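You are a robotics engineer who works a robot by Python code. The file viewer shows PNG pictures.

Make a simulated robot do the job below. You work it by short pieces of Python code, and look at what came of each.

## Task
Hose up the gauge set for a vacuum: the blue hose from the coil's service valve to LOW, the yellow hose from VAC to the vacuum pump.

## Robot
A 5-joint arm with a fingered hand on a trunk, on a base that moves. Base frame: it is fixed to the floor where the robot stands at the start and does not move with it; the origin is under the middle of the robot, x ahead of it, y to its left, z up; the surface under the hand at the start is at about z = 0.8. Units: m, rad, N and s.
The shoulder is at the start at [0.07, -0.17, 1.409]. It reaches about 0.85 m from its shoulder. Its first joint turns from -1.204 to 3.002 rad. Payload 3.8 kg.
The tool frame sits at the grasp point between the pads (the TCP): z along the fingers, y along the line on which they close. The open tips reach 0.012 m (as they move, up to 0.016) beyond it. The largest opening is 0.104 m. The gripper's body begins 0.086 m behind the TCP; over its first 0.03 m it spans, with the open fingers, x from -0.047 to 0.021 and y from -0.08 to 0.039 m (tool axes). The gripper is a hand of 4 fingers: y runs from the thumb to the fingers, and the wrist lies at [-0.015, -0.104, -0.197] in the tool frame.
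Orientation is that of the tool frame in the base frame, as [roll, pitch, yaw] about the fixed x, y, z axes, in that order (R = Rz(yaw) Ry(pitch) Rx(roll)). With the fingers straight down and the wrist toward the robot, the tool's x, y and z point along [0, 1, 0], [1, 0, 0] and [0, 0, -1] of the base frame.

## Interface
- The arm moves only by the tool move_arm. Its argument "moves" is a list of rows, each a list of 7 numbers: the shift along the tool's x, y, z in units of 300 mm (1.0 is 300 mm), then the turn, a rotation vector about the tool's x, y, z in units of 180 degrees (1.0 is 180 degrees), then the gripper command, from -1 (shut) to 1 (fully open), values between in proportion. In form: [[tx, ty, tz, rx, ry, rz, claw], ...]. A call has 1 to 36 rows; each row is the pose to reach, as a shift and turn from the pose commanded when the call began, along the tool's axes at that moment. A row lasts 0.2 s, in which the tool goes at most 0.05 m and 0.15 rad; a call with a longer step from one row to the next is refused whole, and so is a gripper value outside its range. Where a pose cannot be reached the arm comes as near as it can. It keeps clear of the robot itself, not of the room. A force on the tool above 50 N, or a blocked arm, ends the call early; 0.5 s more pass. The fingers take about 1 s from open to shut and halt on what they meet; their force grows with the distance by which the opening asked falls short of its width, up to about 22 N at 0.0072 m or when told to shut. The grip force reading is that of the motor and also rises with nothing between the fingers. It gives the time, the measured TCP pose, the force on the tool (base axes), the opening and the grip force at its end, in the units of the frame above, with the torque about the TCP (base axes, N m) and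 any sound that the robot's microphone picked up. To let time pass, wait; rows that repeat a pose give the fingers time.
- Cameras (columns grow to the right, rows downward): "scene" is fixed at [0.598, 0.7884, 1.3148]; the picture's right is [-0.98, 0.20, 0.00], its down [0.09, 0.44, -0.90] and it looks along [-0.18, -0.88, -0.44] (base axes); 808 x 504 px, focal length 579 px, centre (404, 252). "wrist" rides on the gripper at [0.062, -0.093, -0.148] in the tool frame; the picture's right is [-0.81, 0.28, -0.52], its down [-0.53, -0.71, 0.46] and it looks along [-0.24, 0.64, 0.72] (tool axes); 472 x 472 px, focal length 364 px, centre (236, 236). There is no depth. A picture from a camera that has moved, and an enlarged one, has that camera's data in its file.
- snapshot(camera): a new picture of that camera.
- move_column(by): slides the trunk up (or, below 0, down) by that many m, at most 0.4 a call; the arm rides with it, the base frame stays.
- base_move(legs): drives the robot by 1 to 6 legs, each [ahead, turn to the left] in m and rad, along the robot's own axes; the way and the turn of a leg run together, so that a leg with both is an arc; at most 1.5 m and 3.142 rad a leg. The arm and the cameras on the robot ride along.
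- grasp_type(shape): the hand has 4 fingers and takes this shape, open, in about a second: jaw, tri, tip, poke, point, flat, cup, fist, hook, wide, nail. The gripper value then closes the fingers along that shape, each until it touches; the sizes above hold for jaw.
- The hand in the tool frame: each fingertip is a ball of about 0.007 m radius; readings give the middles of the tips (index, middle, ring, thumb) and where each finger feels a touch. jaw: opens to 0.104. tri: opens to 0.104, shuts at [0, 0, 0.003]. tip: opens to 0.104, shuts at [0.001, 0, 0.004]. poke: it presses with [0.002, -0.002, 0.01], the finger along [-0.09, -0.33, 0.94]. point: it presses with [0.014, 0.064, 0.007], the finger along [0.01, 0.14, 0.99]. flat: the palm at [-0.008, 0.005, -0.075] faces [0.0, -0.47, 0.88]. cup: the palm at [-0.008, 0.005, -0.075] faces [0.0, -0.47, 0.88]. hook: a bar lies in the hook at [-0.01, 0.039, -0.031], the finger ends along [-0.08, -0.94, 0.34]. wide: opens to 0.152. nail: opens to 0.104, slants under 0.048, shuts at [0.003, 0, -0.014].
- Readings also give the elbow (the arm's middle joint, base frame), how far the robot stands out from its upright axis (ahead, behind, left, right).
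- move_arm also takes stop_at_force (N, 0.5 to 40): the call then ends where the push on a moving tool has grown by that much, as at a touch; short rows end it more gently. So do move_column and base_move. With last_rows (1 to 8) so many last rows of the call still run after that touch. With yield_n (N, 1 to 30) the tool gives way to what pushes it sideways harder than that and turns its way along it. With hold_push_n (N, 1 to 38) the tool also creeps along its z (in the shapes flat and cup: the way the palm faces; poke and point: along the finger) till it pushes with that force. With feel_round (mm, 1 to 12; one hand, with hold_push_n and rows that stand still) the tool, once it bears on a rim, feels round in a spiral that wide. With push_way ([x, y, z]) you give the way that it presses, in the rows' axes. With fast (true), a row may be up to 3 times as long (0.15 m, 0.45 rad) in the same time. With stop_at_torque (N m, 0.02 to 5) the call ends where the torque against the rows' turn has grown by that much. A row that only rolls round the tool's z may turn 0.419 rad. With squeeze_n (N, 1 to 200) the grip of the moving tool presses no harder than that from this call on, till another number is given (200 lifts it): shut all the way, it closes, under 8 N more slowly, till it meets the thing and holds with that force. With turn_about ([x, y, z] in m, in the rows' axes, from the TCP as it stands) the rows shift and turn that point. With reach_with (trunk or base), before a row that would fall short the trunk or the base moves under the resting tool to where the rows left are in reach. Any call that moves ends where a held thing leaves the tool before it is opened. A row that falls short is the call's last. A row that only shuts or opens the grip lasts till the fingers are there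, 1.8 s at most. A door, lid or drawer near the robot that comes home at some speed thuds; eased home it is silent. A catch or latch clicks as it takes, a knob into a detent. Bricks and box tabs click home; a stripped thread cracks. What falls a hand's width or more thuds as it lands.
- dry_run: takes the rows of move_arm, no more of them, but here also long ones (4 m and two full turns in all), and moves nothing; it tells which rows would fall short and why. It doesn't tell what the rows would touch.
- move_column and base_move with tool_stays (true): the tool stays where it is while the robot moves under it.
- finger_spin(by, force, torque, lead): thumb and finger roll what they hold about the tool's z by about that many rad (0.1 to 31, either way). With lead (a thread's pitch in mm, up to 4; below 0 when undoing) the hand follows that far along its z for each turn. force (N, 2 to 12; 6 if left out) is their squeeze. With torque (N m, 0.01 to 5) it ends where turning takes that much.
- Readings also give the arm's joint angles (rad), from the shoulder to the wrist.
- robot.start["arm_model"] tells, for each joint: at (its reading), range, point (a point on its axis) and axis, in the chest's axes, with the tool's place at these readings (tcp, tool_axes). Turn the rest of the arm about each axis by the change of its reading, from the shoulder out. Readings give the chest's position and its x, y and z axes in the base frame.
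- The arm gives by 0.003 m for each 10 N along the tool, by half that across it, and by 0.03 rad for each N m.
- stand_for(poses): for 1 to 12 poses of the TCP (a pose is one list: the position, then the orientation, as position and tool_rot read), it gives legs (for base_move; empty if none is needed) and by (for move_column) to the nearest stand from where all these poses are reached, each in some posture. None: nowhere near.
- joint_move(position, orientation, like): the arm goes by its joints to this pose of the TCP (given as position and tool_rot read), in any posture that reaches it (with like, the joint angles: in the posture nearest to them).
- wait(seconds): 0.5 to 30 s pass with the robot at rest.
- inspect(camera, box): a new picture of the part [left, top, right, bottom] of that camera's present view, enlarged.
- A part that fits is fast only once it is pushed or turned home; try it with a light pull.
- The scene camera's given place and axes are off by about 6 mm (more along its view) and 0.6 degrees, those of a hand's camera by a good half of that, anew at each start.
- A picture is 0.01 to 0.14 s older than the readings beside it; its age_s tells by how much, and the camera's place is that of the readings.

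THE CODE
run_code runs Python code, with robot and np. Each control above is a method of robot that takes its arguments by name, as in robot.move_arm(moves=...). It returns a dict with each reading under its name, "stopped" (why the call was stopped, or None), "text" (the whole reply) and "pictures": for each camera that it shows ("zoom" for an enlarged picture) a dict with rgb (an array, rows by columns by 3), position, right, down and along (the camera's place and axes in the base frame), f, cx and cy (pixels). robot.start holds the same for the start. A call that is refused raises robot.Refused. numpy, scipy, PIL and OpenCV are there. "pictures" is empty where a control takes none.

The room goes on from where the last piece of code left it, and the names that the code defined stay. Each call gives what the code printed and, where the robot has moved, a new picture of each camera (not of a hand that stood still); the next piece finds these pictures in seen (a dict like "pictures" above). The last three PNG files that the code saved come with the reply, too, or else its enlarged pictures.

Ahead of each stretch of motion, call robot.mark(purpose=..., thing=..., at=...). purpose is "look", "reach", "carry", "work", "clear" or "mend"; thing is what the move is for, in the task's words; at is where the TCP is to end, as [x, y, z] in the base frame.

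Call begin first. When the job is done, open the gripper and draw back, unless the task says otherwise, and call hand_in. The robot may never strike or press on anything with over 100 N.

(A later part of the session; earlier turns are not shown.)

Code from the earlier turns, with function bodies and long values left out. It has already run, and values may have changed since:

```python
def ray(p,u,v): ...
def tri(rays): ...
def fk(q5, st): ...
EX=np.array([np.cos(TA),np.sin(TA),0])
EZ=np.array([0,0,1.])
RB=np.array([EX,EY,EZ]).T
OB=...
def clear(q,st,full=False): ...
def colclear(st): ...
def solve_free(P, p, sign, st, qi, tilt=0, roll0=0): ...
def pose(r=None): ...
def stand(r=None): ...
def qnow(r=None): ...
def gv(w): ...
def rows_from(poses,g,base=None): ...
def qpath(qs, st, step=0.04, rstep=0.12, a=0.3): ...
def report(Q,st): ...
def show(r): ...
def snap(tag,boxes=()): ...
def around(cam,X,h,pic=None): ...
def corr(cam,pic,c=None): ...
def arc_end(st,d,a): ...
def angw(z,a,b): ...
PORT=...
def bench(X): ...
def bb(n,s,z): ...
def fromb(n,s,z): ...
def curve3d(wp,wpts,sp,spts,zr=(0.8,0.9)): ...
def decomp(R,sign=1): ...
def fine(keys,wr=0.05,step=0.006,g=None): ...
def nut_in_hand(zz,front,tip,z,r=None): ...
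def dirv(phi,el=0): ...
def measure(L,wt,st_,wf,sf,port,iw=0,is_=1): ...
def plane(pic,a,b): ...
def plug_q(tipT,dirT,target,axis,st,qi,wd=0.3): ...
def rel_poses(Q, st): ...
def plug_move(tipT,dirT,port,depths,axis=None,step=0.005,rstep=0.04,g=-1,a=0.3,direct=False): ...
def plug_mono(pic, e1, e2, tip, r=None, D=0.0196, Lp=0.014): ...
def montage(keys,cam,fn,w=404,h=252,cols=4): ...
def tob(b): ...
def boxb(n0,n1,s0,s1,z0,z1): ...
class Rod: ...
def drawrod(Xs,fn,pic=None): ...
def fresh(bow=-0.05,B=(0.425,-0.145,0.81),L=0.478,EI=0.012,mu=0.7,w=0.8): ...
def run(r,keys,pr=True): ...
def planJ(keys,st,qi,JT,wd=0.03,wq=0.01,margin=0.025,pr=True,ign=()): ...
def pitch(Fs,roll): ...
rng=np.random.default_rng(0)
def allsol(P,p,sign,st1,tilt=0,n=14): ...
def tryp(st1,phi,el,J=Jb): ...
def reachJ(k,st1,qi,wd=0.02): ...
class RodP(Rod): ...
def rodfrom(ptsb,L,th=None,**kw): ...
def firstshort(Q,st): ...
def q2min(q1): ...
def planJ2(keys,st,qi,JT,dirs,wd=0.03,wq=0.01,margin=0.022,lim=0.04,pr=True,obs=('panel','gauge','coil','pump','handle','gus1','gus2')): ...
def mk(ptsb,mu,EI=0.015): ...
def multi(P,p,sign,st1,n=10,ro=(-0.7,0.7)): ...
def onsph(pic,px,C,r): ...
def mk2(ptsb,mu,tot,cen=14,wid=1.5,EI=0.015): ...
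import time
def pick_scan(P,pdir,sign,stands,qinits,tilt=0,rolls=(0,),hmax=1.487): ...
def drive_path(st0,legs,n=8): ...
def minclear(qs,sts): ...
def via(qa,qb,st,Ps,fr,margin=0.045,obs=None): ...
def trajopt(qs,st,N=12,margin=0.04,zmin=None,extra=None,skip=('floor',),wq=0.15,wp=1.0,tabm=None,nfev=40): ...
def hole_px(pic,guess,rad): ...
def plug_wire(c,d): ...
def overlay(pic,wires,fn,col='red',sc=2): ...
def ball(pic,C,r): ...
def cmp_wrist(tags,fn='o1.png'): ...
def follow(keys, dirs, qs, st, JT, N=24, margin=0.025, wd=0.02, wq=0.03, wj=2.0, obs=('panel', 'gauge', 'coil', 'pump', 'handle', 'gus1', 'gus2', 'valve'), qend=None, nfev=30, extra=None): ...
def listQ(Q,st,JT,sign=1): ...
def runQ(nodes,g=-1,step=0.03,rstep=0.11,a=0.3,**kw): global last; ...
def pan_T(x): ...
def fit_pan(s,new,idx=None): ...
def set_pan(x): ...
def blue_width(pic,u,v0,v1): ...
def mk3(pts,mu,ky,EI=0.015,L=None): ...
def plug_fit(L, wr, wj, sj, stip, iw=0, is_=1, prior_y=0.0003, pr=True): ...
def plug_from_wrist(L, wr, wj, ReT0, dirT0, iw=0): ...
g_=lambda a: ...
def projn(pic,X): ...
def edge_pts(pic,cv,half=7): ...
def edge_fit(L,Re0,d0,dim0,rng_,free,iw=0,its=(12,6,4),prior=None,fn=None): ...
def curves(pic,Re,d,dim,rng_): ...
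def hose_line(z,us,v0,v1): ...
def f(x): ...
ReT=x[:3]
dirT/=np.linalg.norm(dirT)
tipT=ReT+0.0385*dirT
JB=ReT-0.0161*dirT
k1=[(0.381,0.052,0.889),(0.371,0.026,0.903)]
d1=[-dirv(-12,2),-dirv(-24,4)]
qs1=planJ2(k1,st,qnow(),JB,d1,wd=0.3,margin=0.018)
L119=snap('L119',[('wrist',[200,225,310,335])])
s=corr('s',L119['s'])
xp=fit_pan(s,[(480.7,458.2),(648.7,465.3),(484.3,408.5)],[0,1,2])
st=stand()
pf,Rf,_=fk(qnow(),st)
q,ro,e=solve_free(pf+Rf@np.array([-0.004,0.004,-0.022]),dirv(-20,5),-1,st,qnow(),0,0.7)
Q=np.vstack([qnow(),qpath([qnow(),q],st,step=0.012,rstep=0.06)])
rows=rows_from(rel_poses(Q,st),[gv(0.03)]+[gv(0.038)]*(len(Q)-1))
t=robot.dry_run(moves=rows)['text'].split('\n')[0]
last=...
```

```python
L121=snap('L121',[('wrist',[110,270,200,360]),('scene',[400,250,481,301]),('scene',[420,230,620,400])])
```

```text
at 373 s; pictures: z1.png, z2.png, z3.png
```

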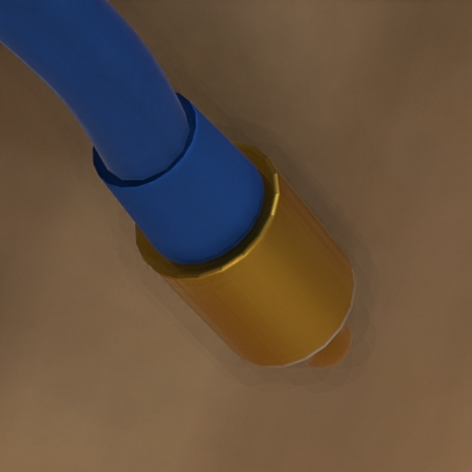

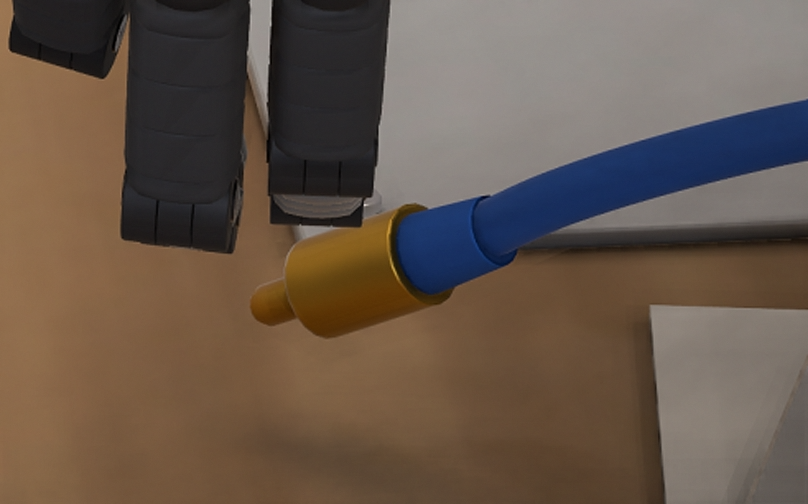

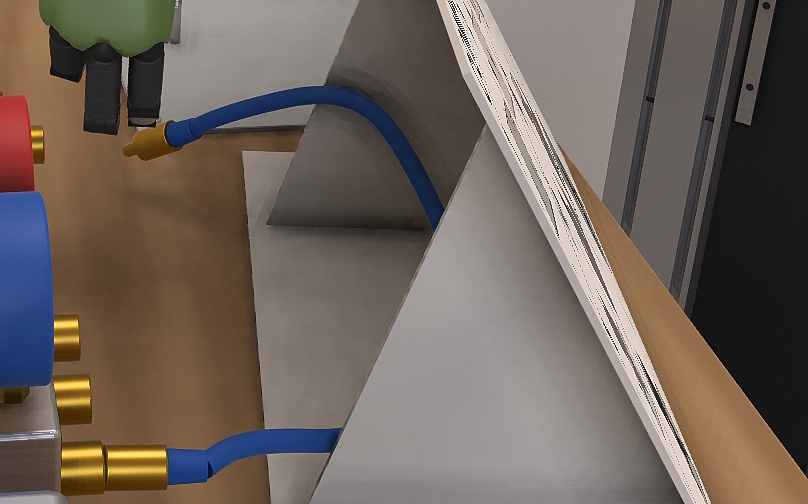

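```python
w=corr('w',L121['z'][0]);s=corr('s',L121['z'][1]);s['cx']+=12;s['cy']-=6
pts={'tip':((327,344),(266,306)),'front':((292,302),(318,287)),'rear':((206,210),(421,254)),'joint':((144,137),(495,230))}
PB={}
for k,(a,b) in pts.items():
    PB[k],e=tri([ray(w,*a),ray(s,*b)]);print(k,bench(PB[k]).round(4),np.round(e,4))
dB=PB['tip']-PB['joint'];print(np.linalg.norm(dB));dB/=np.linalg.norm(dB);cN=(PB['front']+PB['rear'])/2
ph0=np.degrees(np.arctan2(dB[1],dB[0]));el0=np.degrees(np.arcsin(dB[2]));print('phi',ph0,'el',el0,bench(cN))
st=stand()
for sg in (-1,1):
  for dph,de in ((0,0),(0,10),(10,0),(-10,0),(10,10),(-10,10),(0,20)):
    for q,ro in allsol(cN,dirv(ph0+dph,el0+de),sg,st,n=8):
        R=fk(q,st)[1];print(sg,dph,de,q.round(2),round(np.degrees(ro)),(R.T@dB).round(2),{k:v for k,v in clear(q,st,True).items() if v[0]<0.035})
```

```text
tip [ 0.3942 -0.0259  0.8212] [0.0007 0.0007]
front [ 0.3861 -0.0191  0.8284] [0.0007 0.0007]
rear [ 0.37   -0.0067  0.8408] [0.001 0.001]
joint [0.359  0.0024 0.8499] [0.0009 0.0009]
0.053446273819584576
phi -44.526288526545585 el -32.36850679550841 [ 0.378  -0.0129  0.8346]
-1 -10 10 [-0.22  0.17  0.68  1.    0.56] -46 [-0.97 -0.03  0.23] {'table': (0.021, 12), 'stud3': (0.021, 4)}
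at 373 s; pictures: none, as the robot has not moved
```

```python
t0=time.time()
def sols(P,p,sign,st_,n=10,rolls=(-0.9,1.2)):
    out=[]
    for i in range(n):
        qi=np.array([rng.uniform(-1.0,1.0),rng.uniform(-0.2,1.4),rng.uniform(0.3,2.2),rng.uniform(-1.9,1.2),rng.uniform(-1.5,1.5) if sign<0 else rng.uniform(1.5,2.95)*rng.choice([1,1,-1])])
        q,ro,e=solve_free(P,p,sign,st_,qi,0,rng.uniform(*rolls))
        if e<3e-4 and q[2]>0.2 and q[1]>q2min(q[0]) and not any(np.abs(q-o[0]).max()<0.03 for o in out): out.append((q,ro))
    return out
for s3,h in [(st[:3],1.483),(st[:3],1.42),(st[:3],1.35),(st[:3],1.28),((0.0,-0.04,st[2]),1.483),((0.0,-0.04,st[2]),1.40),((st[0],st[1],0.4),1.42),((st[0],st[1],0.9),1.42)]:
    st_=np.r_[s3,h];print(st_.round(3))
    for sg in (-1,):
      for dph,de in ((0,0),(0,8)):
        for q,ro in sols(cN,dirv(ph0+dph,el0+de),sg,st_):
            R=fk(q,st_)[1];print('    ',sg,dph,de,q.round(2),round(np.degrees(ro)),(R.T@dB).round(2),{k:v for k,v in clear(q,st_,True).items() if v[0]<0.035})
print(time.time()-t0)
```

```text
[-0.038 -0.07   0.647  1.483]
[-0.038 -0.07   0.647  1.42 ]
     -1 0 0 [-0.26  0.2   0.75  1.2   0.76] -61 [-1.  0.  0.] {'table': (-0.018, 0), 'stud': (0.024, 2), 'stud3': (-0.005, 4)}
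     -1 0 8 [-0.23  0.19  0.69  1.28  0.62] -63 [-0.99 -0.12  0.06] {'table': (-0.023, 0), 'stud': (0.028, 2), 'stud3': (-0.009, 4)}
[-0.038 -0.07   0.647  1.35 ]
     -1 0 0 [-0.56  0.34  1.45  0.66  0.85] -50 [-1.  0.  0.] {'table': (0.016, 0), 'stud': (0.009, 1), 'stud3': (0.025, 4)}
     -1 0 8 [-0.58  0.34  1.5   0.61  0.71] -49 [-0.99 -0.11  0.09] {'table': (0.018, 12), 'stud': (0.014, 1), 'stud3': (0.02, 4)}
[-0.038 -0.07   0.647  1.28 ]
     -1 0 0 [-0.72  0.63  1.91  0.2   1.06] -35 [-1.  0.  0.] {'table': (0.028, 12), 'stud': (0.012, 0)}
     -1 0 8 [-0.74  0.65  1.99  0.07  0.94] -32 [-0.99 -0.07  0.12] {'table': (0.031, 12), 'stud': (0.029, 0)}
[ 0.    -0.04   0.647  1.483]
[ 0.    -0.04   0.647  1.4  ]
     -1 0 0 [-0.5   0.26  1.09  1.01  0.79] -55 [-1.  0.  0.] {'table': (0.002, 0), 'stud': (0.016, 2), 'stud3': (0.011, 4)}
     -1 0 8 [-0.51  0.25  1.12  1.    0.65] -55 [-0.99 -0.11  0.08] {'table': (0.005, 0), 'stud': (0.019, 2), 'stud3': (0.002, 4)}
[-0.038 -0.07   0.4    1.42 ]
[-0.038 -0.07   0.9    1.42 ]
     -1 0 0 [-0.64  0.49  1.34  0.53  1.03] -27 [-1.  0.  0.] {'table': (0.034, 12), 'stud': (0.029, 0)}
     -1 0 8 [-0.68  0.51  1.47  0.33  0.93] -23 [-0.99 -0.05  0.13] {}
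11.754683017730713
at 373 s; pictures: none, as the robot has not moved
```

```python
t0=time.time()
for legs_ in ([(0,0.25)],[(0,0.42)],[(-0.08,0.3)],[(0,-0.3)]):
  s3=st[:3]
  for d_,a_ in legs_: s3=arc_end(s3,d_,a_)
  for h in (1.483,1.43):
    st_=np.r_[s3,h];print(legs_,st_.round(3))
    for sg,mm in ((-1,((0,0),(0,8))),(1,((0,0),(15,10),(25,15)))):
      for dph,de in mm:
        for q,ro in sols(cN,dirv(ph0+dph,el0+de),sg,st_,n=8):
            R=fk(q,st_)[1];print('    ',sg,dph,de,q.round(2),round(np.degrees(ro)),(R.T@dB).round(2),{k:v for k,v in clear(q,st_,True).items() if v[0]<0.03})
print(time.time()-t0)
```

```text
[(0, 0.25)] [-0.038 -0.07   0.897  1.483]
     -1 0 0 [-0.34  0.32  0.68  1.01  0.89] -38 [-1.  0.  0.] {'table': (0.026, 12), 'stud': (0.008, 0)}
     -1 0 8 [-0.44  0.34  0.93  0.77  0.78] -33 [-0.99 -0.08  0.12] {'stud': (0.028, 0)}
     1 25 15 [ 0.34  0.22  0.62 -1.86  2.49] -13 [0.89 0.28 0.36] {'panel': (0.024, 17), 'coil': (-0.002, 4), 'valve': (0.024, 3)}
[(0, 0.25)] [-0.038 -0.07   0.897  1.43 ]
     -1 0 0 [-0.6   0.45  1.26  0.59  1.  ] -29 [-1.  0.  0.] {'stud': (0.025, 0)}
     -1 0 8 [-0.65  0.48  1.4   0.4   0.89] -25 [-0.99 -0.06  0.13] {}
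     1 0 0 [-0.5   0.24  1.02  0.81 -2.34] 110 [1. 0. 0.] {'table': (-0.024, 9), 'gus1': (0.025, 10), 'stud': (-0.014, 3), 'stud3': (0.027, 0)}
     1 15 10 [ 0.55  0.24  0.29 -1.99  2.48] -26 [0.96 0.12 0.26] {'coil': (-0.026, 4), 'gauge': (0.012, 0), 'valve': (0.005, 5)}
[(0, 0.42)] [-0.038 -0.07   1.067  1.483]
     -1 0 0 [-0.56  0.44  0.97  0.71  1.06] -21 [-1.  0.  0.] {}
     -1 0 8 [-0.63  0.47  1.17  0.46  0.97] -16 [-0.99 -0.04  0.13] {}
     1 0 0 [-0.48  0.28  0.78  0.85 -2.24] 98 [1. 0. 0.] {'table': (-0.019, 9), 'stud': (-0.007, 3)}
[(0, 0.42)] [-0.038 -0.07   1.067  1.43 ]
     -1 0 0 [-0.76  0.61  1.37  0.42  1.21] -13 [-1.  0.  0.] {}
     -1 0 8 [-0.8   0.64  1.51  0.2   1.13] -9 [-0.99 -0.02  0.14] {}
     1 0 0 [-0.74  0.39  1.3   0.5  -2.14] 91 [1. 0. 0.] {'table': (-0.016, 9), 'stud': (0.015, 3)}
     1 15 10 [-0.49  0.31  0.74  1.1  -2.46] 113 [ 0.96  0.09 -0.27] {'table': (-0.028, 7), 'stud': (-0.001, 0)}
[(-0.08, 0.3)] [-0.093 -0.127  0.947  1.483]
     -1 0 0 [-0.18  0.34  0.57  0.96  0.92] -38 [-1.  0.  0.] {'table': (0.026, 12), 'stud': (0.008, 0)}
     -1 0 8 [-0.3   0.36  0.85  0.71  0.81] -33 [-0.99 -0.08  0.12] {'stud': (0.027, 0)}
[(-0.08, 0.3)] [-0.093 -0.127  0.947  1.43 ]
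     -1 0 0 [-0.45  0.46  1.18  0.53  1.04] -30 [-1.  0.  0.] {'stud': (0.022, 0)}
     -1 0 8 [-0.5   0.48  1.31  0.35  0.93] -27 [-0.99 -0.06  0.12] {}
     1 0 0 [-0.39  0.28  1.02  0.67 -2.28] 108 [1. 0. 0.] {'table': (-0.023, 9), 'gus1': (0.026, 10), 'stud': (-0.017, 3)}
     1 25 15 [ 0.55  0.27  0.47 -1.93  2.47] -13 [0.89 0.28 0.36] {'panel': (0.015, 17), 'coil': (-0.002, 4), 'valve': (0.024, 3)}
[(0, -0.3)] [-0.038 -0.07   0.347  1.483]
     1 15 10 [ 0.4  -0.05  0.76 -1.7   2.39] 15 [0.96 0.26 0.12] {'coil': (-0.012, 4)}
     1 25 15 [ 0.23 -0.04  1.05 -1.65  2.24] 26 [0.89 0.44 0.1 ] {'panel': (0.016, 18), 'coil': (0.011, 4)}
[(0, -0.3)] [-0.038 -0.07   0.347  1.43 ]
     1 15 10 [ 0.3  -0.05  1.11 -1.94  2.39] 16 [0.96 0.26 0.12] {'panel': (-0.0, 17), 'coil': (-0.012, 4)}
     1 25 15 [ 0.18 -0.04  1.32 -1.86  2.24] 26 [0.89 0.44 0.1 ] {'panel': (-0.001, 17), 'coil': (0.011, 4)}
21.841466665267944
at 373 s; pictures: none, as the robot has not moved
```

```python
t0=time.time()
for h in (1.483,1.42):
  st_=np.r_[st[:3],h];print(h)
  for P in (fromb(0.385,-0.02,0.813),):
    for ph in (-75,-60,-45,-30):
      for el in (0,-15):
        for q,ro in sols(P,dirv(ph,el),-1,st_,n=8): print('  ',ph,el,q.round(2),round(np.degrees(ro)),{k:v for k,v in clear(q,st_,True).items() if v[0]<0.03})
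print('in the air, level hand');
for ph,el in ((-44,0),(-44,-8),(-44,-16),(-30,-8),(-30,-16),(-20,-16),(-20,-24),(-10,-20),(-10,-32)):
  for h in (1.483,1.43):
    st_=np.r_[st[:3],h]
    for q,ro in sols(cN,dirv(ph,el),-1,st_,n=6):
        R=fk(q,st_)[1];print('  ',h,ph,el,q.round(2),round(np.degrees(ro)),(R.T@dB).round(2),{k:v for k,v in clear(q,st_,True).items() if v[0]<0.03})
print(time.time()-t0)
```

```text
1.483
   -75 0 [-0.21  0.17  1.45 -0.88  0.45] 15 {'panel': (0.001, 20), 'table': (0.027, 9), 'gus1': (0.018, 4), 'coilbase': (0.021, 10)}
   -75 -15 [-0.37  0.2   1.38 -0.23  0.64] -6 {'panel': (0.006, 4), 'table': (0.028, 12)}
   -60 0 [-0.36  0.18  1.43 -0.34  0.25] -6 {'panel': (-0.0, 4), 'table': (0.029, 12)}
   -60 -15 [-0.34  0.19  1.03  0.48  0.48] -30 {'table': (0.012, 12)}
   -30 0 [ 0.24  0.1   0.9  -1.36 -0.44] 51 {'panel': (0.006, 17), 'table': (-0.008, 10), 'valve': (0.005, 8), 'coilbase': (0.018, 13)}
1.42
   -75 0 [-0.29  0.21  1.74 -1.05  0.48] 12 {'panel': (0.004, 20), 'table': (0.029, 9), 'gus1': (0.012, 4), 'coilbase': (0.023, 10)}
   -75 -15 [-0.47  0.26  1.69 -0.44  0.7 ] -6 {'panel': (0.007, 4), 'table': (0.028, 12)}
   -60 0 [-0.45  0.23  1.72 -0.53  0.3 ] -6 {'panel': (-0.0, 4), 'table': (0.029, 12)}
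   -60 -15 [-0.51  0.26  1.49  0.12  0.55] -25 {'table': (0.015, 12)}
   -45 0 [ 0.43  0.12  0.71 -1.67 -0.22] 68 {'panel': (0.004, 15), 'coil': (-0.009, 0), 'table': (-0.024, 10), 'valve': (-0.016, 6), 'coilbase': (-0.002, 8)}
   -30 0 [ 0.17  0.11  1.23 -1.64 -0.43] 52 {'panel': (-0.026, 16), 'table': (-0.01, 10), 'valve': (0.005, 8), 'coilbase': (0.017, 13)}
in the air, level hand
   1.483 -44 0 [ 0.44  0.1   0.59 -1.46 -0.22] 62 [-0.84  0.47  0.26] {'coil': (0.021, 0), 'table': (0.002, 10), 'valve': (-0.003, 6), 'coilbase': (0.023, 13)}
   1.43 -44 0 [ 0.35  0.11  0.91 -1.75 -0.22] 65 [-0.84  0.48  0.23] {'panel': (-0.003, 15), 'coil': (0.012, 0), 'table': (-0.001, 10), 'valve': (-0.006, 6), 'coilbase': (0.022, 13)}
   1.483 -30 -8 [ 0.49  0.09  0.47 -1.42 -0.49] 62 [-0.88  0.27  0.38] {'coil': (0.019, 0), 'table': (0.001, 10), 'valve': (-0.0, 6), 'coilbase': (0.026, 8)}
   1.43 -30 -8 [ 0.36  0.09  0.91 -1.75 -0.49] 64 [-0.88  0.28  0.37] {'panel': (-0.005, 15), 'coil': (0.016, 0), 'table': (-0.001, 10), 'valve': (-0.001, 6), 'coilbase': (0.024, 8)}
   1.43 -20 -16 [ 0.42  0.08  0.78 -1.75 -0.7 ] 65 [-0.89  0.12  0.45] {'panel': (0.004, 15), 'coil': (0.009, 0), 'table': (-0.002, 10), 'valve': (0.001, 6), 'coilbase': (0.024, 8)}
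   1.43 -10 -20 [ 0.39  0.07  0.85 -1.76 -0.87] 61 [-0.84 -0.    0.55] {'panel': (-0.003, 16), 'coil': (0.017, 0), 'table': (0.001, 10), 'valve': (0.008, 6)}
13.281351566314697
at 373 s; pictures: none, as the robot has not moved
```

```python
t0=time.time();res=[]
Pv=PORT['SV']-EX*0.0125
for x in (-0.10,-0.04,0.02):
  for y in (-0.30,-0.20,-0.07,0.03):
    for hd in (37,50,62,75):
      if colclear((x,y,np.radians(hd)))<0.015: continue
      for h in (1.15,1.25,1.35,1.45):
        st_=(x,y,np.radians(hd),h);found=[]
        for qi,r0 in (((-0.5,0.7,1.6,0.5,0.3),-0.7),((-0.3,1.2,1.8,-0.3,0.3),-0.2),((0.2,0.5,1.0,1.2,0.0),-1.0)):
            q,ro,e=solve_free(Pv,EX,-1,st_,np.array(qi),0,r0)
            if e<3e-4 and q[1]>q2min(q[0]) and q[2]>0.25 and ro<0.45 and not any(np.abs(q-o).max()<0.03 for o in found):
                found.append(q);res.append((round(clear(q,st_),3),(x,y,hd,h),q.round(2).tolist(),round(np.degrees(ro)),{k:v for k,v in clear(q,st_,True).items() if v[0]<0.025}))
res.sort(key=lambda a:-a[0])
for a in res[:30]: print(a)
print(len(res),time.time()-t0)
```

```text
(np.float64(0.005), (-0.1, -0.07, 75, 1.45), [-0.55, 0.73, 0.76, 1.03, 0.66], -31, {'valve': (0.005, 13)})
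(np.float64(0.005), (-0.1, 0.03, 37, 1.25), [-0.98, 2.16, 1.86, 0.14, 1.44], 9, {'valve': (0.005, 13)})
(np.float64(0.005), (-0.04, 0.03, 37, 1.25), [-0.75, 1.3, 1.8, 0.57, 0.85], -33, {'valve': (0.005, 13)})
(np.float64(0.004), (-0.1, -0.3, 75, 1.35), [-0.37, 0.8, 1.29, 0.5, 0.75], -41, {'valve': (0.004, 13)})
(np.float64(0.004), (-0.1, -0.2, 62, 1.25), [-0.67, 1.4, 1.85, 0.05, 1.18], -20, {'valve': (0.004, 13)})
(np.float64(0.004), (-0.1, -0.07, 75, 1.45), [-0.68, 0.81, 1.02, 0.74, 0.72], -22, {'valve': (0.004, 13)})
(np.float64(0.004), (-0.1, 0.03, 75, 1.45), [-0.65, 0.75, 0.6, 1.18, 0.66], -25, {'valve': (0.004, 13)})
(np.float64(0.004), (-0.04, -0.3, 62, 1.15), [-0.39, 1.09, 2.07, -0.06, 0.98], -44, {'valve': (0.004, 13)})
(np.float64(0.004), (-0.04, 0.03, 50, 1.35), [-0.86, 1.09, 1.57, 0.61, 0.71], -26, {'valve': (0.004, 13)})
(np.float64(0.004), (-0.04, 0.03, 75, 1.45), [-1.11, 1.0, 1.51, 0.16, 0.86], 7, {'valve': (0.004, 13)})
(np.float64(0.004), (-0.04, 0.03, 75, 1.45), [-0.49, 0.59, 0.28, 1.58, 0.54], -39, {'valve': (0.004, 13)})
(np.float64(0.004), (0.02, 0.03, 50, 1.35), [-0.84, 0.86, 1.48, 0.91, 0.54], -42, {'valve': (0.004, 13)})
(np.float64(0.003), (-0.1, -0.3, 62, 1.15), [-0.3, 1.07, 1.83, 0.18, 1.0], -49, {'valve': (0.003, 13)})
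(np.float64(0.003), (-0.1, -0.07, 50, 1.25), [-0.39, 0.84, 1.28, 1.13, 0.78], -65, {'table': (0.012, 0), 'valve': (0.003, 13)})
(np.float64(0.003), (-0.04, -0.2, 62, 1.25), [-0.74, 1.47, 2.07, -0.2, 1.22], -14, {'valve': (0.003, 13)})
(np.float64(0.003), (-0.04, -0.07, 75, 1.45), [-0.35, 0.55, 0.34, 1.54, 0.52], -48, {'valve': (0.003, 13)})
(np.float64(0.003), (0.02, -0.07, 37, 1.15), [-0.59, 0.93, 2.01, 0.67, 0.75], -64, {'table': (0.014, 0), 'valve': (0.003, 13)})
(np.float64(0.002), (-0.1, -0.07, 62, 1.35), [-0.36, 0.72, 0.79, 1.39, 0.67], -59, {'valve': (0.002, 13)})
(np.float64(0.002), (-0.04, -0.07, 62, 1.35), [-1.01, 1.42, 1.91, -0.11, 1.1], 1, {'valve': (0.002, 13)})
(np.float64(0.002), (0.02, 0.03, 37, 1.25), [-0.76, 1.01, 1.73, 0.89, 0.66], -52, {'valve': (0.002, 13)})
(np.float64(0.001), (-0.1, -0.2, 75, 1.35), [-0.83, 1.29, 1.65, 0.04, 1.17], -8, {'valve': (0.001, 13)})
(np.float64(0.001), (-0.1, -0.07, 62, 1.35), [-0.88, 1.31, 1.65, 0.21, 1.02], -9, {'valve': (0.001, 13)})
(np.float64(0.001), (-0.1, 0.03, 62, 1.35), [-0.38, 0.76, 0.47, 1.68, 0.69], -56, {'valve': (0.001, 13)})
(np.float64(0.001), (-0.1, 0.03, 75, 1.45), [-0.95, 0.95, 1.16, 0.54, 0.82], -3, {'valve': (0.001, 13)})
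(np.float64(0.001), (-0.04, -0.2, 75, 1.35), [-0.88, 1.27, 1.86, -0.18, 1.15], -5, {'valve': (0.001, 13)})
(np.float64(0.001), (-0.04, -0.07, 75, 1.45), [-0.89, 0.89, 1.47, 0.25, 0.77], -8, {'valve': (0.001, 13)})
(np.float64(-0.004), (-0.04, 0.03, 62, 1.35), [-0.28, 0.62, 0.26, 1.98, 0.62], -68, {'panel': (-0.004, 29), 'table': (-0.003, 0), 'valve': (0.005, 13)})
(np.float64(-0.01), (-0.1, -0.3, 75, 1.35), [0.05, 0.56, 0.42, 1.44, 0.58], -70, {'table': (-0.01, 0), 'valve': (0.006, 13)})
(np.float64(-0.029), (-0.04, -0.07, 62, 1.35), [-0.23, 0.55, 0.52, 1.78, 0.58], -75, {'table': (-0.029, 0), 'valve': (0.008, 13)})
29 29.429893732070923
at 373 s; pictures: none, as the robot has not moved
```

```python
t0=time.time();st=stand()
def jcond(q,st_):
    def g(q): p,r,_=fk(q,st_);return np.r_[p,0.05*r[:,0]]
    Jm=np.array([(g(q+1e-5*e)-g(q))/1e-5 for e in np.eye(5)]).T;return np.linalg.svd(Jm)[1][-1]
for hd in (54,58,62,66):
  for h in (1.40,1.37,1.34,1.31):
    st_=np.r_[st[:2],np.radians(hd),h];txt=f'{hd} {h} col {colclear(st_):.3f}'
    q,ro,e=solve_free(cN,dB,-1,st_,np.array([-0.85,0.8,1.6,0.2,1.3]),0,-0.2)
    txt+=f' | pick {q.round(2)} ro {np.degrees(ro):.0f} e{e:.3f} c{clear(q,st_):.3f}'
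    for dd in (0.04,0.0125):
        q,ro,e=solve_free(PORT['SV']-EX*dd,EX,-1,st_,np.array([-1.0,1.4,1.9,-0.1,1.1]),0,0)
        txt+=f' | SV {q.round(2)} ro {np.degrees(ro):.0f} e{e:.3f} sv{jcond(q,st_):.4f}'
    print(txt)
print(jcond(qnow(),st))
```

```text
54 1.4 col 0.072 | pick [-0.74  0.6   1.5   0.37  1.14] ro -19 e0.000 c0.039 | SV [-0.76  0.8   1.62  0.53  0.54] ro -36 e0.051 sv0.0000 | SV [-0.72  0.82  1.56  0.58  0.58] ro -37 e0.053 sv0.0000
54 1.37 col 0.072 | pick [-0.83  0.74  1.66  0.24  1.26] ro -14 e0.000 c0.042 | SV [-0.77  0.86  1.68  0.5   0.59] ro -35 e0.029 sv0.0000 | SV [-0.73  0.89  1.61  0.55  0.63] ro -36 e0.032 sv0.0000
54 1.34 col 0.072 | pick [-0.92  0.94  1.8   0.13  1.42] ro -6 e0.000 c0.040 | SV [-0.78  0.92  1.72  0.48  0.64] ro -35 e0.008 sv0.0000 | SV [-0.74  0.96  1.65  0.53  0.68] ro -35 e0.010 sv0.0000
54 1.31 col 0.072 | pick [-1.02  1.23  1.9   0.08  1.66] ro 5 e0.000 c0.034 | SV [-0.9   1.34  2.04 -0.07  0.95] ro -11 e0.000 sv0.0193 | SV [-0.88  1.38  1.95  0.01  0.99] ro -11 e0.000 sv0.0150
58 1.4 col 0.063 | pick [-0.81  0.68  1.53  0.32  1.24] ro -13 e0.000 c0.043 | SV [-0.75  0.77  1.53  0.6   0.55] ro -36 e0.027 sv0.0000 | SV [-0.71  0.8   1.46  0.65  0.59] ro -36 e0.029 sv0.0000
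58 1.37 col 0.063 | pick [-0.9   0.84  1.68  0.21  1.37] ro -6 e0.000 c0.040 | SV [-0.77  0.84  1.59  0.57  0.59] ro -35 e0.006 sv0.0000 | SV [-0.73  0.87  1.51  0.62  0.64] ro -35 e0.008 sv0.0000
58 1.34 col 0.063 | pick [-1.    1.06  1.79  0.14  1.56] ro 2 e0.000 c0.035 | SV [-0.92  1.23  1.96 -0.03  0.89] ro -10 e0.000 sv0.0178 | SV [-0.9   1.26  1.87  0.05  0.92] ro -11 e0.000 sv0.0147
58 1.31 col 0.063 | pick [-1.13  1.43  1.85  0.16  1.85] ro 17 e0.000 c0.031 | SV [-1.08  1.79  2.11 -0.33  1.38] ro 9 e0.005 sv0.0000 | SV [-1.06  1.76  2.02 -0.23  1.36] ro 8 e0.009 sv0.0000
62 1.4 col 0.054 | pick [-0.87  0.75  1.54  0.3   1.33] ro -6 e0.000 c0.040 | SV [-0.74  0.76  1.44  0.67  0.56] ro -35 e0.005 sv0.0000 | SV [-0.71  0.79  1.37  0.71  0.6 ] ro -35 e0.007 sv0.0000
62 1.37 col 0.054 | pick [-0.97  0.92  1.67  0.21  1.48] ro 1 e0.000 c0.036 | SV [-0.92  1.11  1.86  0.03  0.82] ro -11 e0.000 sv0.0156 | SV [-0.9   1.14  1.77  0.12  0.85] ro -12 e0.000 sv0.0132
62 1.34 col 0.054 | pick [-1.08  1.17  1.77  0.17  1.69] ro 11 e0.000 c0.032 | SV [-1.07  1.54  2.04 -0.28  1.2 ] ro 6 e0.000 sv0.0173 | SV [-1.13  1.74  1.97 -0.23  1.39] ro 12 e0.001 sv0.0000
62 1.31 col 0.054 | pick [-1.15  1.39  1.79  0.22  1.86] ro 19 e0.012 c0.022 | SV [-1.13  1.76  2.1  -0.38  1.41] ro 12 e0.022 sv0.0000 | SV [-1.11  1.74  2.   -0.26  1.39] ro 11 e0.027 sv0.0000
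66 1.4 col 0.046 | pick [-0.93  0.8   1.53  0.3   1.42] ro -1 e0.000 c0.036 | SV [-0.91  0.99  1.74  0.11  0.75] ro -11 e0.000 sv0.0134 | SV [-0.88  1.01  1.65  0.21  0.78] ro -13 e0.000 sv0.0114
66 1.37 col 0.046 | pick [-1.04  0.99  1.65  0.23  1.58] ro 7 e0.000 c0.033 | SV [-1.03  1.29  1.94 -0.18  1.02] ro 2 e0.000 sv0.0236 | SV [-1.04  1.36  1.86 -0.11  1.09] ro 3 e0.000 sv0.0226
66 1.34 col 0.046 | pick [-1.15  1.25  1.73  0.23  1.78] ro 18 e0.001 c0.030 | SV [-1.15  1.63  2.04 -0.35  1.34] ro 12 e0.012 sv0.0083 | SV [-1.15  1.66  1.94 -0.25  1.37] ro 13 e0.016 sv0.0067
66 1.31 col 0.046 | pick [-1.15  1.3   1.72  0.27  1.84] ro 19 e0.026 c0.012 | SV [-1.15  1.69  2.09 -0.42  1.4 ] ro 13 e0.037 sv0.0032 | SV [-1.15  1.71  1.98 -0.29  1.42] ro 13 e0.043 sv0.0013
0.020861061925638018
at 373 s; pictures: none, as the robot has not moved
```

```python
st=stand();stF=np.r_[st[:2],np.radians(63),1.365]
qg,ro,e=solve_free(cN,dB,-1,stF,np.array([-0.97,0.92,1.67,0.21,1.48]),0,0);pg,Rg,_=fk(qg,stF);print(qg,np.degrees(ro),clear(qg,stF,True))
for back in (0.03,0.045,0.06):
    q,ro,e=solve_free(cN-Rg[:,2]*back,dB,-1,stF,qg,0,0);print(back,q.round(2),np.degrees(ro).round(),round(e,4),bench(fk(q,stF)[0]).round(3),clear(q,stF,True))
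qp,ro,e=solve_free(cN-Rg[:,2]*0.035,dB,-1,stF,qg,0,0)
OB['plugB']=(fromb(0.36,0.0,0.845),np.array([0.04,0.03,0.025]),RB)
turn=[np.r_[st[:2],a,st[3]] for a in np.linspace(st[2],stF[2],8)];down=[np.r_[stF[:3],h] for h in np.linspace(st[3],stF[3],6)]
print('turn',minclear([qp],turn),'down',minclear([qp],down),bench(fk(qp,st)[0]))
qs=via(qnow(),qp,st,[fromb(0.43,-0.03,0.96),fromb(0.42,-0.13,0.99)],[0.3,0.65],margin=0.03)
T=trajopt(qs,st,margin=0.035,zmin=lambda u:0.905+min(0.25*u,0.06),N=14);listQ(T,st,np.zeros(3),-1)
```

```text
[-1.0032  0.9741  1.6875  0.2039  1.5339] 3.5993974611901165 {'table': (0.042, 13), 'valve': (0.034, 10), 'coilbase': (0.037, 13)}
0.03 [-1.11  1.23  1.71  0.25  1.74] 14.0 0.0 [ 0.392 -0.021  0.86 ] {'coil': (0.047, 8), 'valve': (0.025, 10), 'coilbase': (0.051, 13)}
0.045 [-1.15  1.34  1.68  0.3   1.83] 18.0 0.0044 [ 0.399 -0.024  0.869] {'coil': (0.036, 8), 'valve': (0.021, 10), 'coilbase': (0.056, 13)}
0.06 [-1.15  1.36  1.65  0.36  1.85] 19.0 0.0151 [ 0.409 -0.024  0.873] {'coil': (0.026, 8), 'valve': (0.017, 10), 'coilbase': (0.059, 13)}
turn {'coil': (0.058, 8)} down {'coil': (0.043, 8), 'valve': (0.024, 10), 'plugB': (0.023, 9), 'coilbase': (0.053, 13)} [ 0.3734 -0.2134  0.9822]
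0 [ 0.08  0.08  1.52 -1.57 -0.58] [0.4   0.021 0.906] [-19.7, 4.8, 37.8] {'panel': (0.014, 3), 'valve': (0.025, 13)}
1 [ 0.02  0.12  1.68 -1.57 -0.41] [0.41  0.011 0.932] [-29.7, 9.4, 32.6] {'panel': (0.028, 3), 'valve': (0.034, 10)}
2 [-0.06  0.17  1.81 -1.53 -0.23] [ 0.418 -0.001  0.948] [-39.2, 12.5, 25.9] {}
3 [-0.14  0.23  1.91 -1.44 -0.05] [ 0.423 -0.015  0.958] [-47.9, 13.8, 18.7] {}
4 [-0.24  0.29  1.99 -1.34  0.12] [ 0.426 -0.029  0.965] [-55.3, 13.3, 11.9] {}
5 [-0.33  0.36  2.04 -1.21  0.29] [ 0.427 -0.044  0.969] [-60.9, 11.3, 6.0] {}
6 [-0.43  0.44  2.07 -1.08  0.45] [ 0.426 -0.06   0.971] [-64.6, 8.3, 1.2] {}
7 [-0.53  0.52  2.07 -0.94  0.61] [ 0.424 -0.075  0.971] [-66.4, 4.7, -2.3] {}
8 [-0.62  0.62  2.06 -0.79  0.77] [ 0.421 -0.091  0.971] [-66.7, 0.8, -4.6] {}
9 [-0.71  0.72  2.04 -0.64  0.92] [ 0.416 -0.107  0.969] [-66.0, -3.5, -5.5] {}
10 [-0.79  0.82  2.   -0.48  1.07] [ 0.41  -0.123  0.968] [-64.9, -8.1, -5.2] {}
11 [-0.86  0.92  1.95 -0.33  1.21] [ 0.404 -0.139  0.968] [-63.9, -12.9, -3.7] {}
12 [-0.93  1.02  1.9  -0.18  1.36] [ 0.396 -0.157  0.969] [-63.5, -18.0, -1.0] {}
13 [-1.    1.12  1.84 -0.03  1.5 ] [ 0.389 -0.175  0.971] [-64.1, -23.2, 2.9] {}
14 [-1.07  1.2   1.77  0.12  1.64] [ 0.381 -0.194  0.976] [-66.3, -28.1, 7.8] {}
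15 [-1.13  1.29  1.7   0.26  1.78] [ 0.373 -0.213  0.982] [-70.4, -32.4, 13.7] {}
at 373 s; pictures: none, as the robot has not moved
```

```python
down=[np.r_[stF[:3],h] for h in np.linspace(st[3],stF[3]+0.03,6)]
print('turn',minclear([qg],turn),'down',minclear([qg],down),bench(fk(qg,st)[0]))
qs=[qnow()]+list(T[1:11])+[qg]
T2=trajopt(qs,st,margin=0.035,zmin=lambda u:0.905+min(0.25*u,0.045),N=12);listQ(T2,st,np.zeros(3),-1)
robot.mark(purpose='reach',thing='blue hose, free end',at=[float(v) for v in cN])
ok=runQ(T2[1:],g=gv(0.038),step=0.03,rstep=0.12)
```

```text
turn {} down {'valve': (0.034, 10), 'plugB': (0.02, 12)} [ 0.3634 -0.1974  0.9527]
0 [ 0.08  0.08  1.52 -1.57 -0.58] [0.4   0.021 0.906] [-19.7, 4.8, 37.8] {'panel': (0.014, 3), 'valve': (0.025, 13)}
1 [ 0.02  0.13  1.68 -1.57 -0.38] [0.413 0.011 0.934] [-31.2, 9.7, 32.2] {'panel': (0.031, 3), 'valve': (0.033, 10)}
2 [-0.06  0.18  1.81 -1.52 -0.18] [ 0.422 -0.002  0.95 ] [-41.9, 12.7, 24.9] {}
3 [-0.15  0.24  1.91 -1.43  0.01] [ 0.428 -0.017  0.959] [-51.4, 13.5, 17.3] {}
4 [-0.25  0.31  1.98 -1.31  0.2 ] [ 0.43  -0.032  0.964] [-59.2, 12.2, 10.3] {}
5 [-0.35  0.38  2.03 -1.17  0.38] [ 0.431 -0.048  0.967] [-64.7, 9.4, 4.4] {}
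6 [-0.46  0.46  2.05 -1.02  0.56] [ 0.429 -0.064  0.967] [-67.8, 5.7, -0.2] {}
7 [-0.56  0.55  2.05 -0.86  0.72] [ 0.424 -0.081  0.965] [-68.8, 1.5, -3.3] {}
8 [-0.65  0.64  2.02 -0.69  0.86] [ 0.417 -0.098  0.961] [-68.5, -3.1, -5.0] {}
9 [-0.74  0.72  1.98 -0.51  1.  ] [ 0.408 -0.116  0.956] [-67.5, -8.2, -5.5] {}
10 [-0.82  0.8   1.92 -0.33  1.14] [ 0.398 -0.134  0.952] [-66.7, -13.7, -4.8] {}
11 [-0.89  0.87  1.85 -0.15  1.27] [ 0.387 -0.154  0.95 ] [-66.5, -19.7, -3.0] {}
12 [-0.95  0.93  1.77  0.03  1.4 ] [ 0.375 -0.175  0.95 ] [-67.6, -26.0, -0.4] {}
13 [-1.    0.97  1.69  0.2   1.53] [ 0.363 -0.197  0.953] [-70.4, -32.4, 3.0] {}
19 rows; end [ 0.3416 -0.2331  0.9527] [-1.    0.97  1.69  0.2   1.53] {'panel': (0.016, 3), 'valve': (0.027, 10), 'plugB': (0.053, 9), 'coil': (0.045, 10)}
would fall short: row 16, 17, 18 (row 16: the arm can't take that pose from this posture; short by 0.011 m and 0.035 rad; another posture of the arm reaches the last pose; with reach_with the robot looks for a place from which the rows are in reach)
at 373 s; pictures: scene, wrist
```

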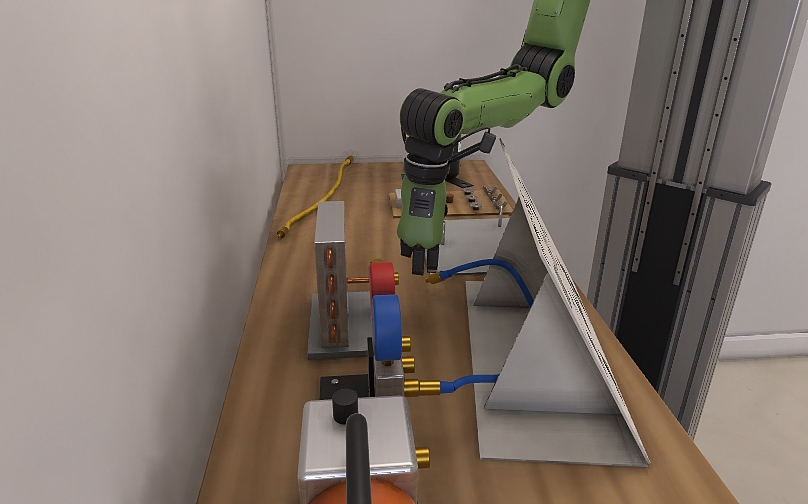

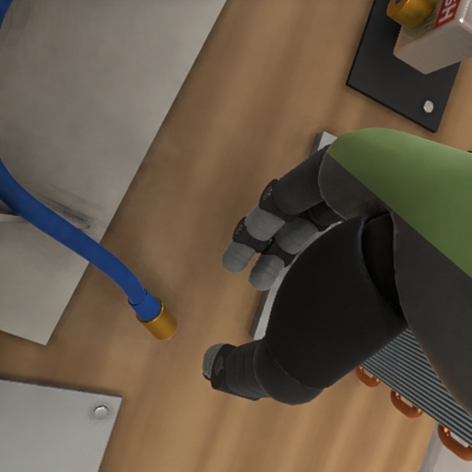

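```python
Q=qpath(list(T2),st,step=0.03,rstep=0.12);print(Q[13:].round(2))
def dry(Q,st=None):
    st=stand() if st is None else st
    return robot.dry_run(moves=rows_from(rel_poses(np.array(Q),st),gv(0.038)))['text'].split('\n')[0]
Qf=qpath(list(T2),st,step=0.018,rstep=0.07);print(len(Qf),dry(Qf))
qb=Q[13]
for tgt in ([-1.0,0.97,1.69,-0.2,1.5],[-0.8,0.7,1.69,0.2,1.2],[-1.0,1.25,1.9,-0.1,1.0],[-1.0,1.25,1.9,-0.25,1.0],[-0.85,0.75,1.6,0.3,1.3]):
    QQ=np.vstack([Q[:14],qpath([qb,np.array(tgt)],st,step=0.02,rstep=0.08)]);print(tgt,len(QQ),dry(QQ)[:150])
print(robot.start['arm_model'])
```

```text
[[-0.83  0.81  1.91 -0.32  1.15]
 [-0.9   0.88  1.84 -0.13  1.28]
 [-0.94  0.92  1.78  0.    1.38]
 [-0.97  0.95  1.74  0.1   1.46]
 [-0.99  0.97  1.71  0.17  1.51]
 [-1.    0.97  1.69  0.2   1.53]]
33 every row is in reach
[-1.0, 0.97, 1.69, -0.2, 1.5] 24 every row is in reach
[-0.8, 0.7, 1.69, 0.2, 1.2] 20 every row is in reach
[-1.0, 1.25, 1.9, -0.1, 1.0] 24 every row is in reach
[-1.0, 1.25, 1.9, -0.25, 1.0] 24 every row is in reach
[-0.85, 0.75, 1.6, 0.3, 1.3] 20 every row is in reach
{'at': [-0.92502, 1.9724, 0.0, 1.26851, 0.0, 0.30229, 1.97222], 'range': [[-1.15192, 2.96706], [-0.40143, 2.56563], [0.0, 0.0], [0.03491, 2.51327], [0.0, 0.0], [-2.00713, 2.00713], [-3.00197, 3.00197]], 'point': [[0.0699, -0.1, 0.0001], [0.0699, -0.1691, 0.0001], [0.1017, -0.2629, 0.0241], [0.1938, -0.4816, 0.0564], [0.2578, -0.5326, 0.0073], [0.3865, -0.5854, -0.1261], [0.4196, -0.5854, -0.17]], 'axis': [[0.0, -1.0, 0.0003], [-0.6019, 0.0002, 0.7986], [0.0, 0.0, 0.0], [0.7351, 0.3911, 0.5539], [0.0, 0.0, 0.0], [0.7351, 0.3911, 0.5539], [0.6019, -0.0003, -0.7986]], 'slides': [False, False, False, False, False, False, False], 'tcp': [0.491, -0.5705, -0.3233], 'tool_axes': [[-0.0001, 1.0, -0.0004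], [1.0, 0.0001, 0.0001], [0.0001, -0.0004, -1.0]]}
at 373 s; pictures: scene, wrist
```

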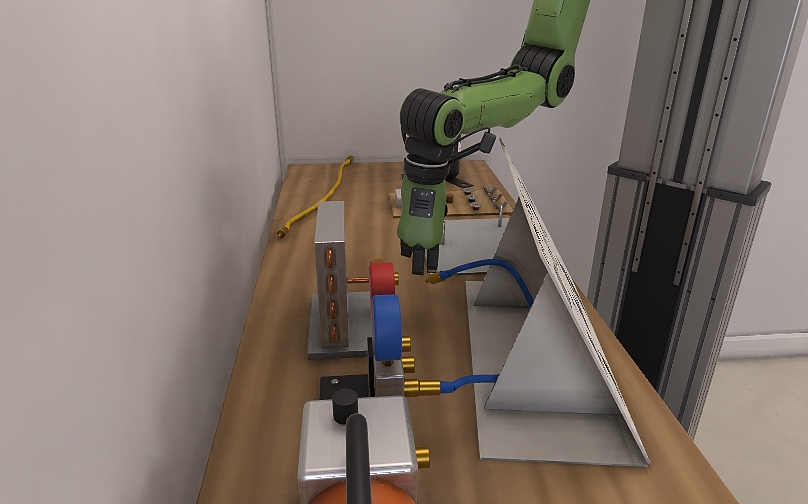

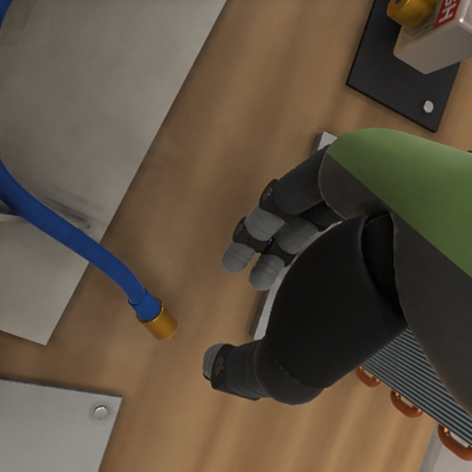

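```python
robot.mark(purpose='reach',thing='blue hose, free end',at=[float(v) for v in cN])
ok=runQ(T2[1:],g=gv(0.038),step=0.024,rstep=0.09) or (not last['stopped'] and abs(qnow()[0]-0.08)<0.05 and runQ(T2[1:],g=gv(0.038),step=0.018,rstep=0.07))
if ok:
    st=stand();print(qnow(),qg,st)
    turn=[np.r_[st[:2],a,st[3]] for a in np.linspace(st[2],stF[2],8)];mc=minclear([qnow()],turn);print(mc)
    if all(v[0]>0.03 for v in mc.values()):
        last=robot.base_move(legs=[[0.0,float(stF[2]-st[2])]]);show(last)
        L122=snap('L122',[around('wrist',cN,60),around('wrist',PORT['SV'],39)])
```

```text
26 rows; end [ 0.3416 -0.2331  0.9527] [-1.    0.97  1.69  0.2   1.53] {'panel': (0.015, 3), 'valve': (0.026, 13), 'plugB': (0.052, 9), 'coil': (0.044, 10)}
every row is in reach
{'t': 379.1, 'stopped': None, 'position': [0.3392, -0.2324, 0.9516], 'tool_rot': [-3.078, -0.56, 1.915], 'force': [-0.2, 0.1, -0.3], 'moment': [0.0, -0.02, 0.0], 'gripper_width': 0.0377, 'gripper_force': 0.1, 'joint angles': [-1.005, 0.969, 0.0, 1.689, 0.0, 0.201, 1.524], 'chest position': [-0.0375, -0.0699, 1.4831], 'robot x, y, heading': [-0.0393, -0.0682, 0.645]}
fingertips: [[0.0091, 0.0259, 0.0046], [-0.009, 0.0262, 0.0045], [-0.0252, -0.0069, -0.0547], [0.0004, -0.0273, 0.0027]]
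joints allow a turn about the tool's z of: [0.0, 0.0]
[-1.005  0.969  1.689  0.201  1.524] [-1.0032  0.9741  1.6875  0.2039  1.5339] [-0.0375 -0.0699  0.6474  1.4831]
{}
{'t': 380.9, 'stopped': None, 'position': [0.3725, -0.0567, 0.951], 'tool_rot': [-3.079, -0.56, 2.355], 'force': [0.1, 0.0, 0.1], 'moment': [0.02, -0.01, 0.02], 'gripper_width': 0.0377, 'gripper_force': 0.0, 'joint angles': [-1.005, 0.969, 0.0, 1.691, 0.0, 0.199, 1.524], 'chest position': [-0.0383, -0.0688, 1.4833], 'robot x, y, heading': [-0.0375, -0.069, 1.088]}
fingertips: [[0.0091, 0.0259, 0.0046], [-0.009, 0.0262, 0.0045], [-0.0252, -0.0069, -0.0547], [0.0004, -0.0273, 0.0027]]
at 381 s; pictures: scene, wrist, z1.png, z2.png
```

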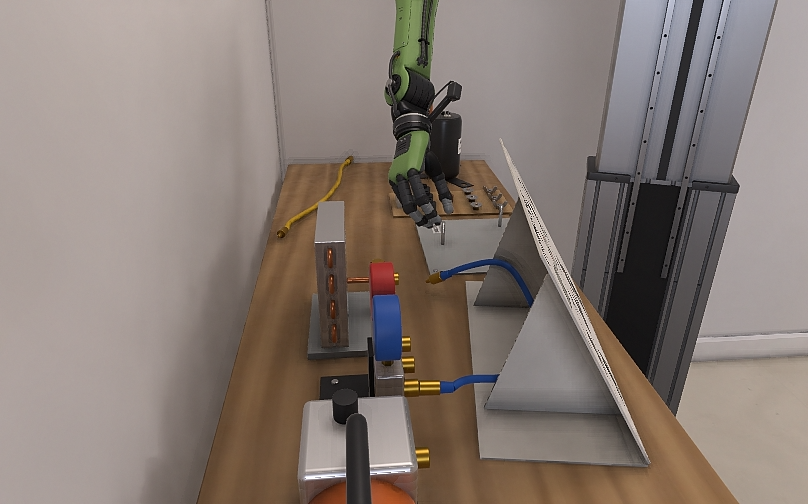

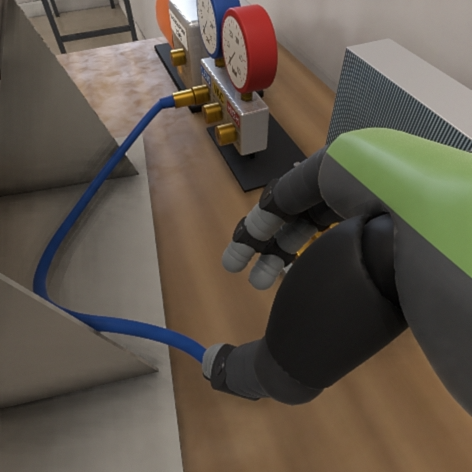

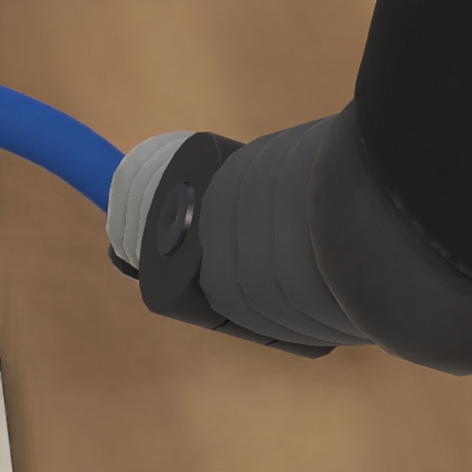

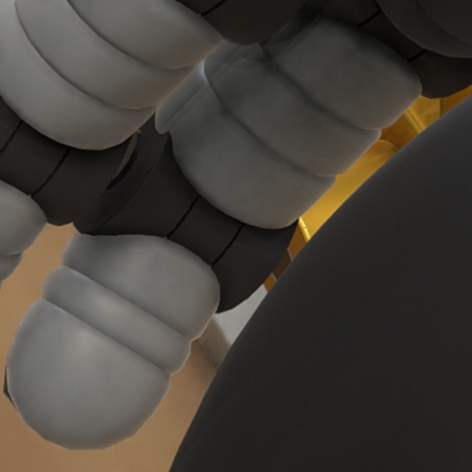

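```python
st=stand();print(np.degrees(st[2]))
for h in (1.372,1.366,1.36,1.354):
    st_=np.r_[st[:3],h];txt=f'{h}'
    q,ro,e=solve_free(cN,dB,-1,st_,qg,0,0);txt+=f' | pick {q.round(2)} ro {np.degrees(ro):.0f}'
    for dd in (0.04,0.0125):
        q,ro,e=solve_free(PORT['SV']-EX*dd,EX,-1,st_,np.array([-1.0,1.4,1.9,-0.1,1.1]),0,0)
        txt+=f' | SV {q.round(2)} ro {np.degrees(ro):.0f} e{e:.3f} sv{jcond(q,st_):.4f}'
    print(txt)
p,R=pose()
for dz in (0.09,0.1,0.11,0.117): print(dz,(R.T@(cN-p+EZ*dz)).round(4),(R.T@dB).round(2))
print(minclear([qnow()],[np.r_[st[:3],h] for h in np.linspace(st[3],1.364,6)]))
```

```text
62.34073145685587
1.372 | pick [-0.97  0.92  1.66  0.22  1.48] ro 1 | SV [-0.93  1.11  1.85  0.03  0.82] ro -10 e0.000 sv0.0159 | SV [-0.9   1.14  1.76  0.12  0.86] ro -11 e0.000 sv0.0135
1.366 | pick [-0.99  0.96  1.68  0.21  1.51] ro 2 | SV [-0.95  1.17  1.9  -0.04  0.88] ro -7 e0.000 sv0.0186 | SV [-0.93  1.21  1.81  0.04  0.92] ro -7 e0.000 sv0.0162
1.36 | pick [-1.01  1.    1.71  0.2   1.55] ro 4 | SV [-0.98  1.24  1.94 -0.1   0.94] ro -4 e0.000 sv0.0211 | SV [-0.97  1.29  1.86 -0.03  0.99] ro -4 e0.000 sv0.0189
1.354 | pick [-1.03  1.05  1.72  0.19  1.59] ro 6 | SV [-1.    1.32  1.97 -0.16  1.01] ro -1 e0.000 sv0.0234 | SV [-1.    1.39  1.9  -0.09  1.07] ro -0 e0.000 sv0.0215
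0.09 [-0.012   0.0071  0.0232] [-1.    0.01  0.  ]
0.1 [-0.0067  0.0066  0.0148] [-1.    0.01  0.  ]
0.11 [-0.0014  0.0061  0.0063] [-1.    0.01  0.  ]
0.117 [0.0024 0.0057 0.0004] [-1.    0.01  0.  ]
{'valve': (0.039, 10), 'plugB': (-0.001, 9), 'coilbase': (0.037, 13), 'table': (0.04, 13)}
at 381 s; pictures: none, as the robot has not moved
```

```python
OB.pop('plugB',None)
robot.mark(purpose='reach',thing='blue hose, free end',at=[float(v) for v in cN])
last=robot.move_column(by=-0.118);show(last)
L123=snap('L123',[('wrist',[165,245,285,365]),around('scene',cN,30)])
```

```text
{'t': 382.9, 'stopped': None, 'position': [0.3722, -0.0562, 0.8332], 'tool_rot': [-3.082, -0.559, 2.354], 'force': [0.0, 0.2, -0.1], 'moment': [0.01, -0.02, -0.02], 'gripper_width': 0.0377, 'gripper_force': 0.0, 'joint angles': [-1.002, 0.963, 0.0, 1.689, 0.0, 0.199, 1.52], 'chest position': [-0.0383, -0.0691, 1.3656], 'robot x, y, heading': [-0.0375, -0.069, 1.088]}
fingertips: [[0.0091, 0.0259, 0.0046], [-0.009, 0.0262, 0.0045], [-0.0252, -0.0069, -0.0547], [0.0004, -0.0273, 0.0027]]
at 383 s; pictures: scene, wrist, z1.png, z2.png
```

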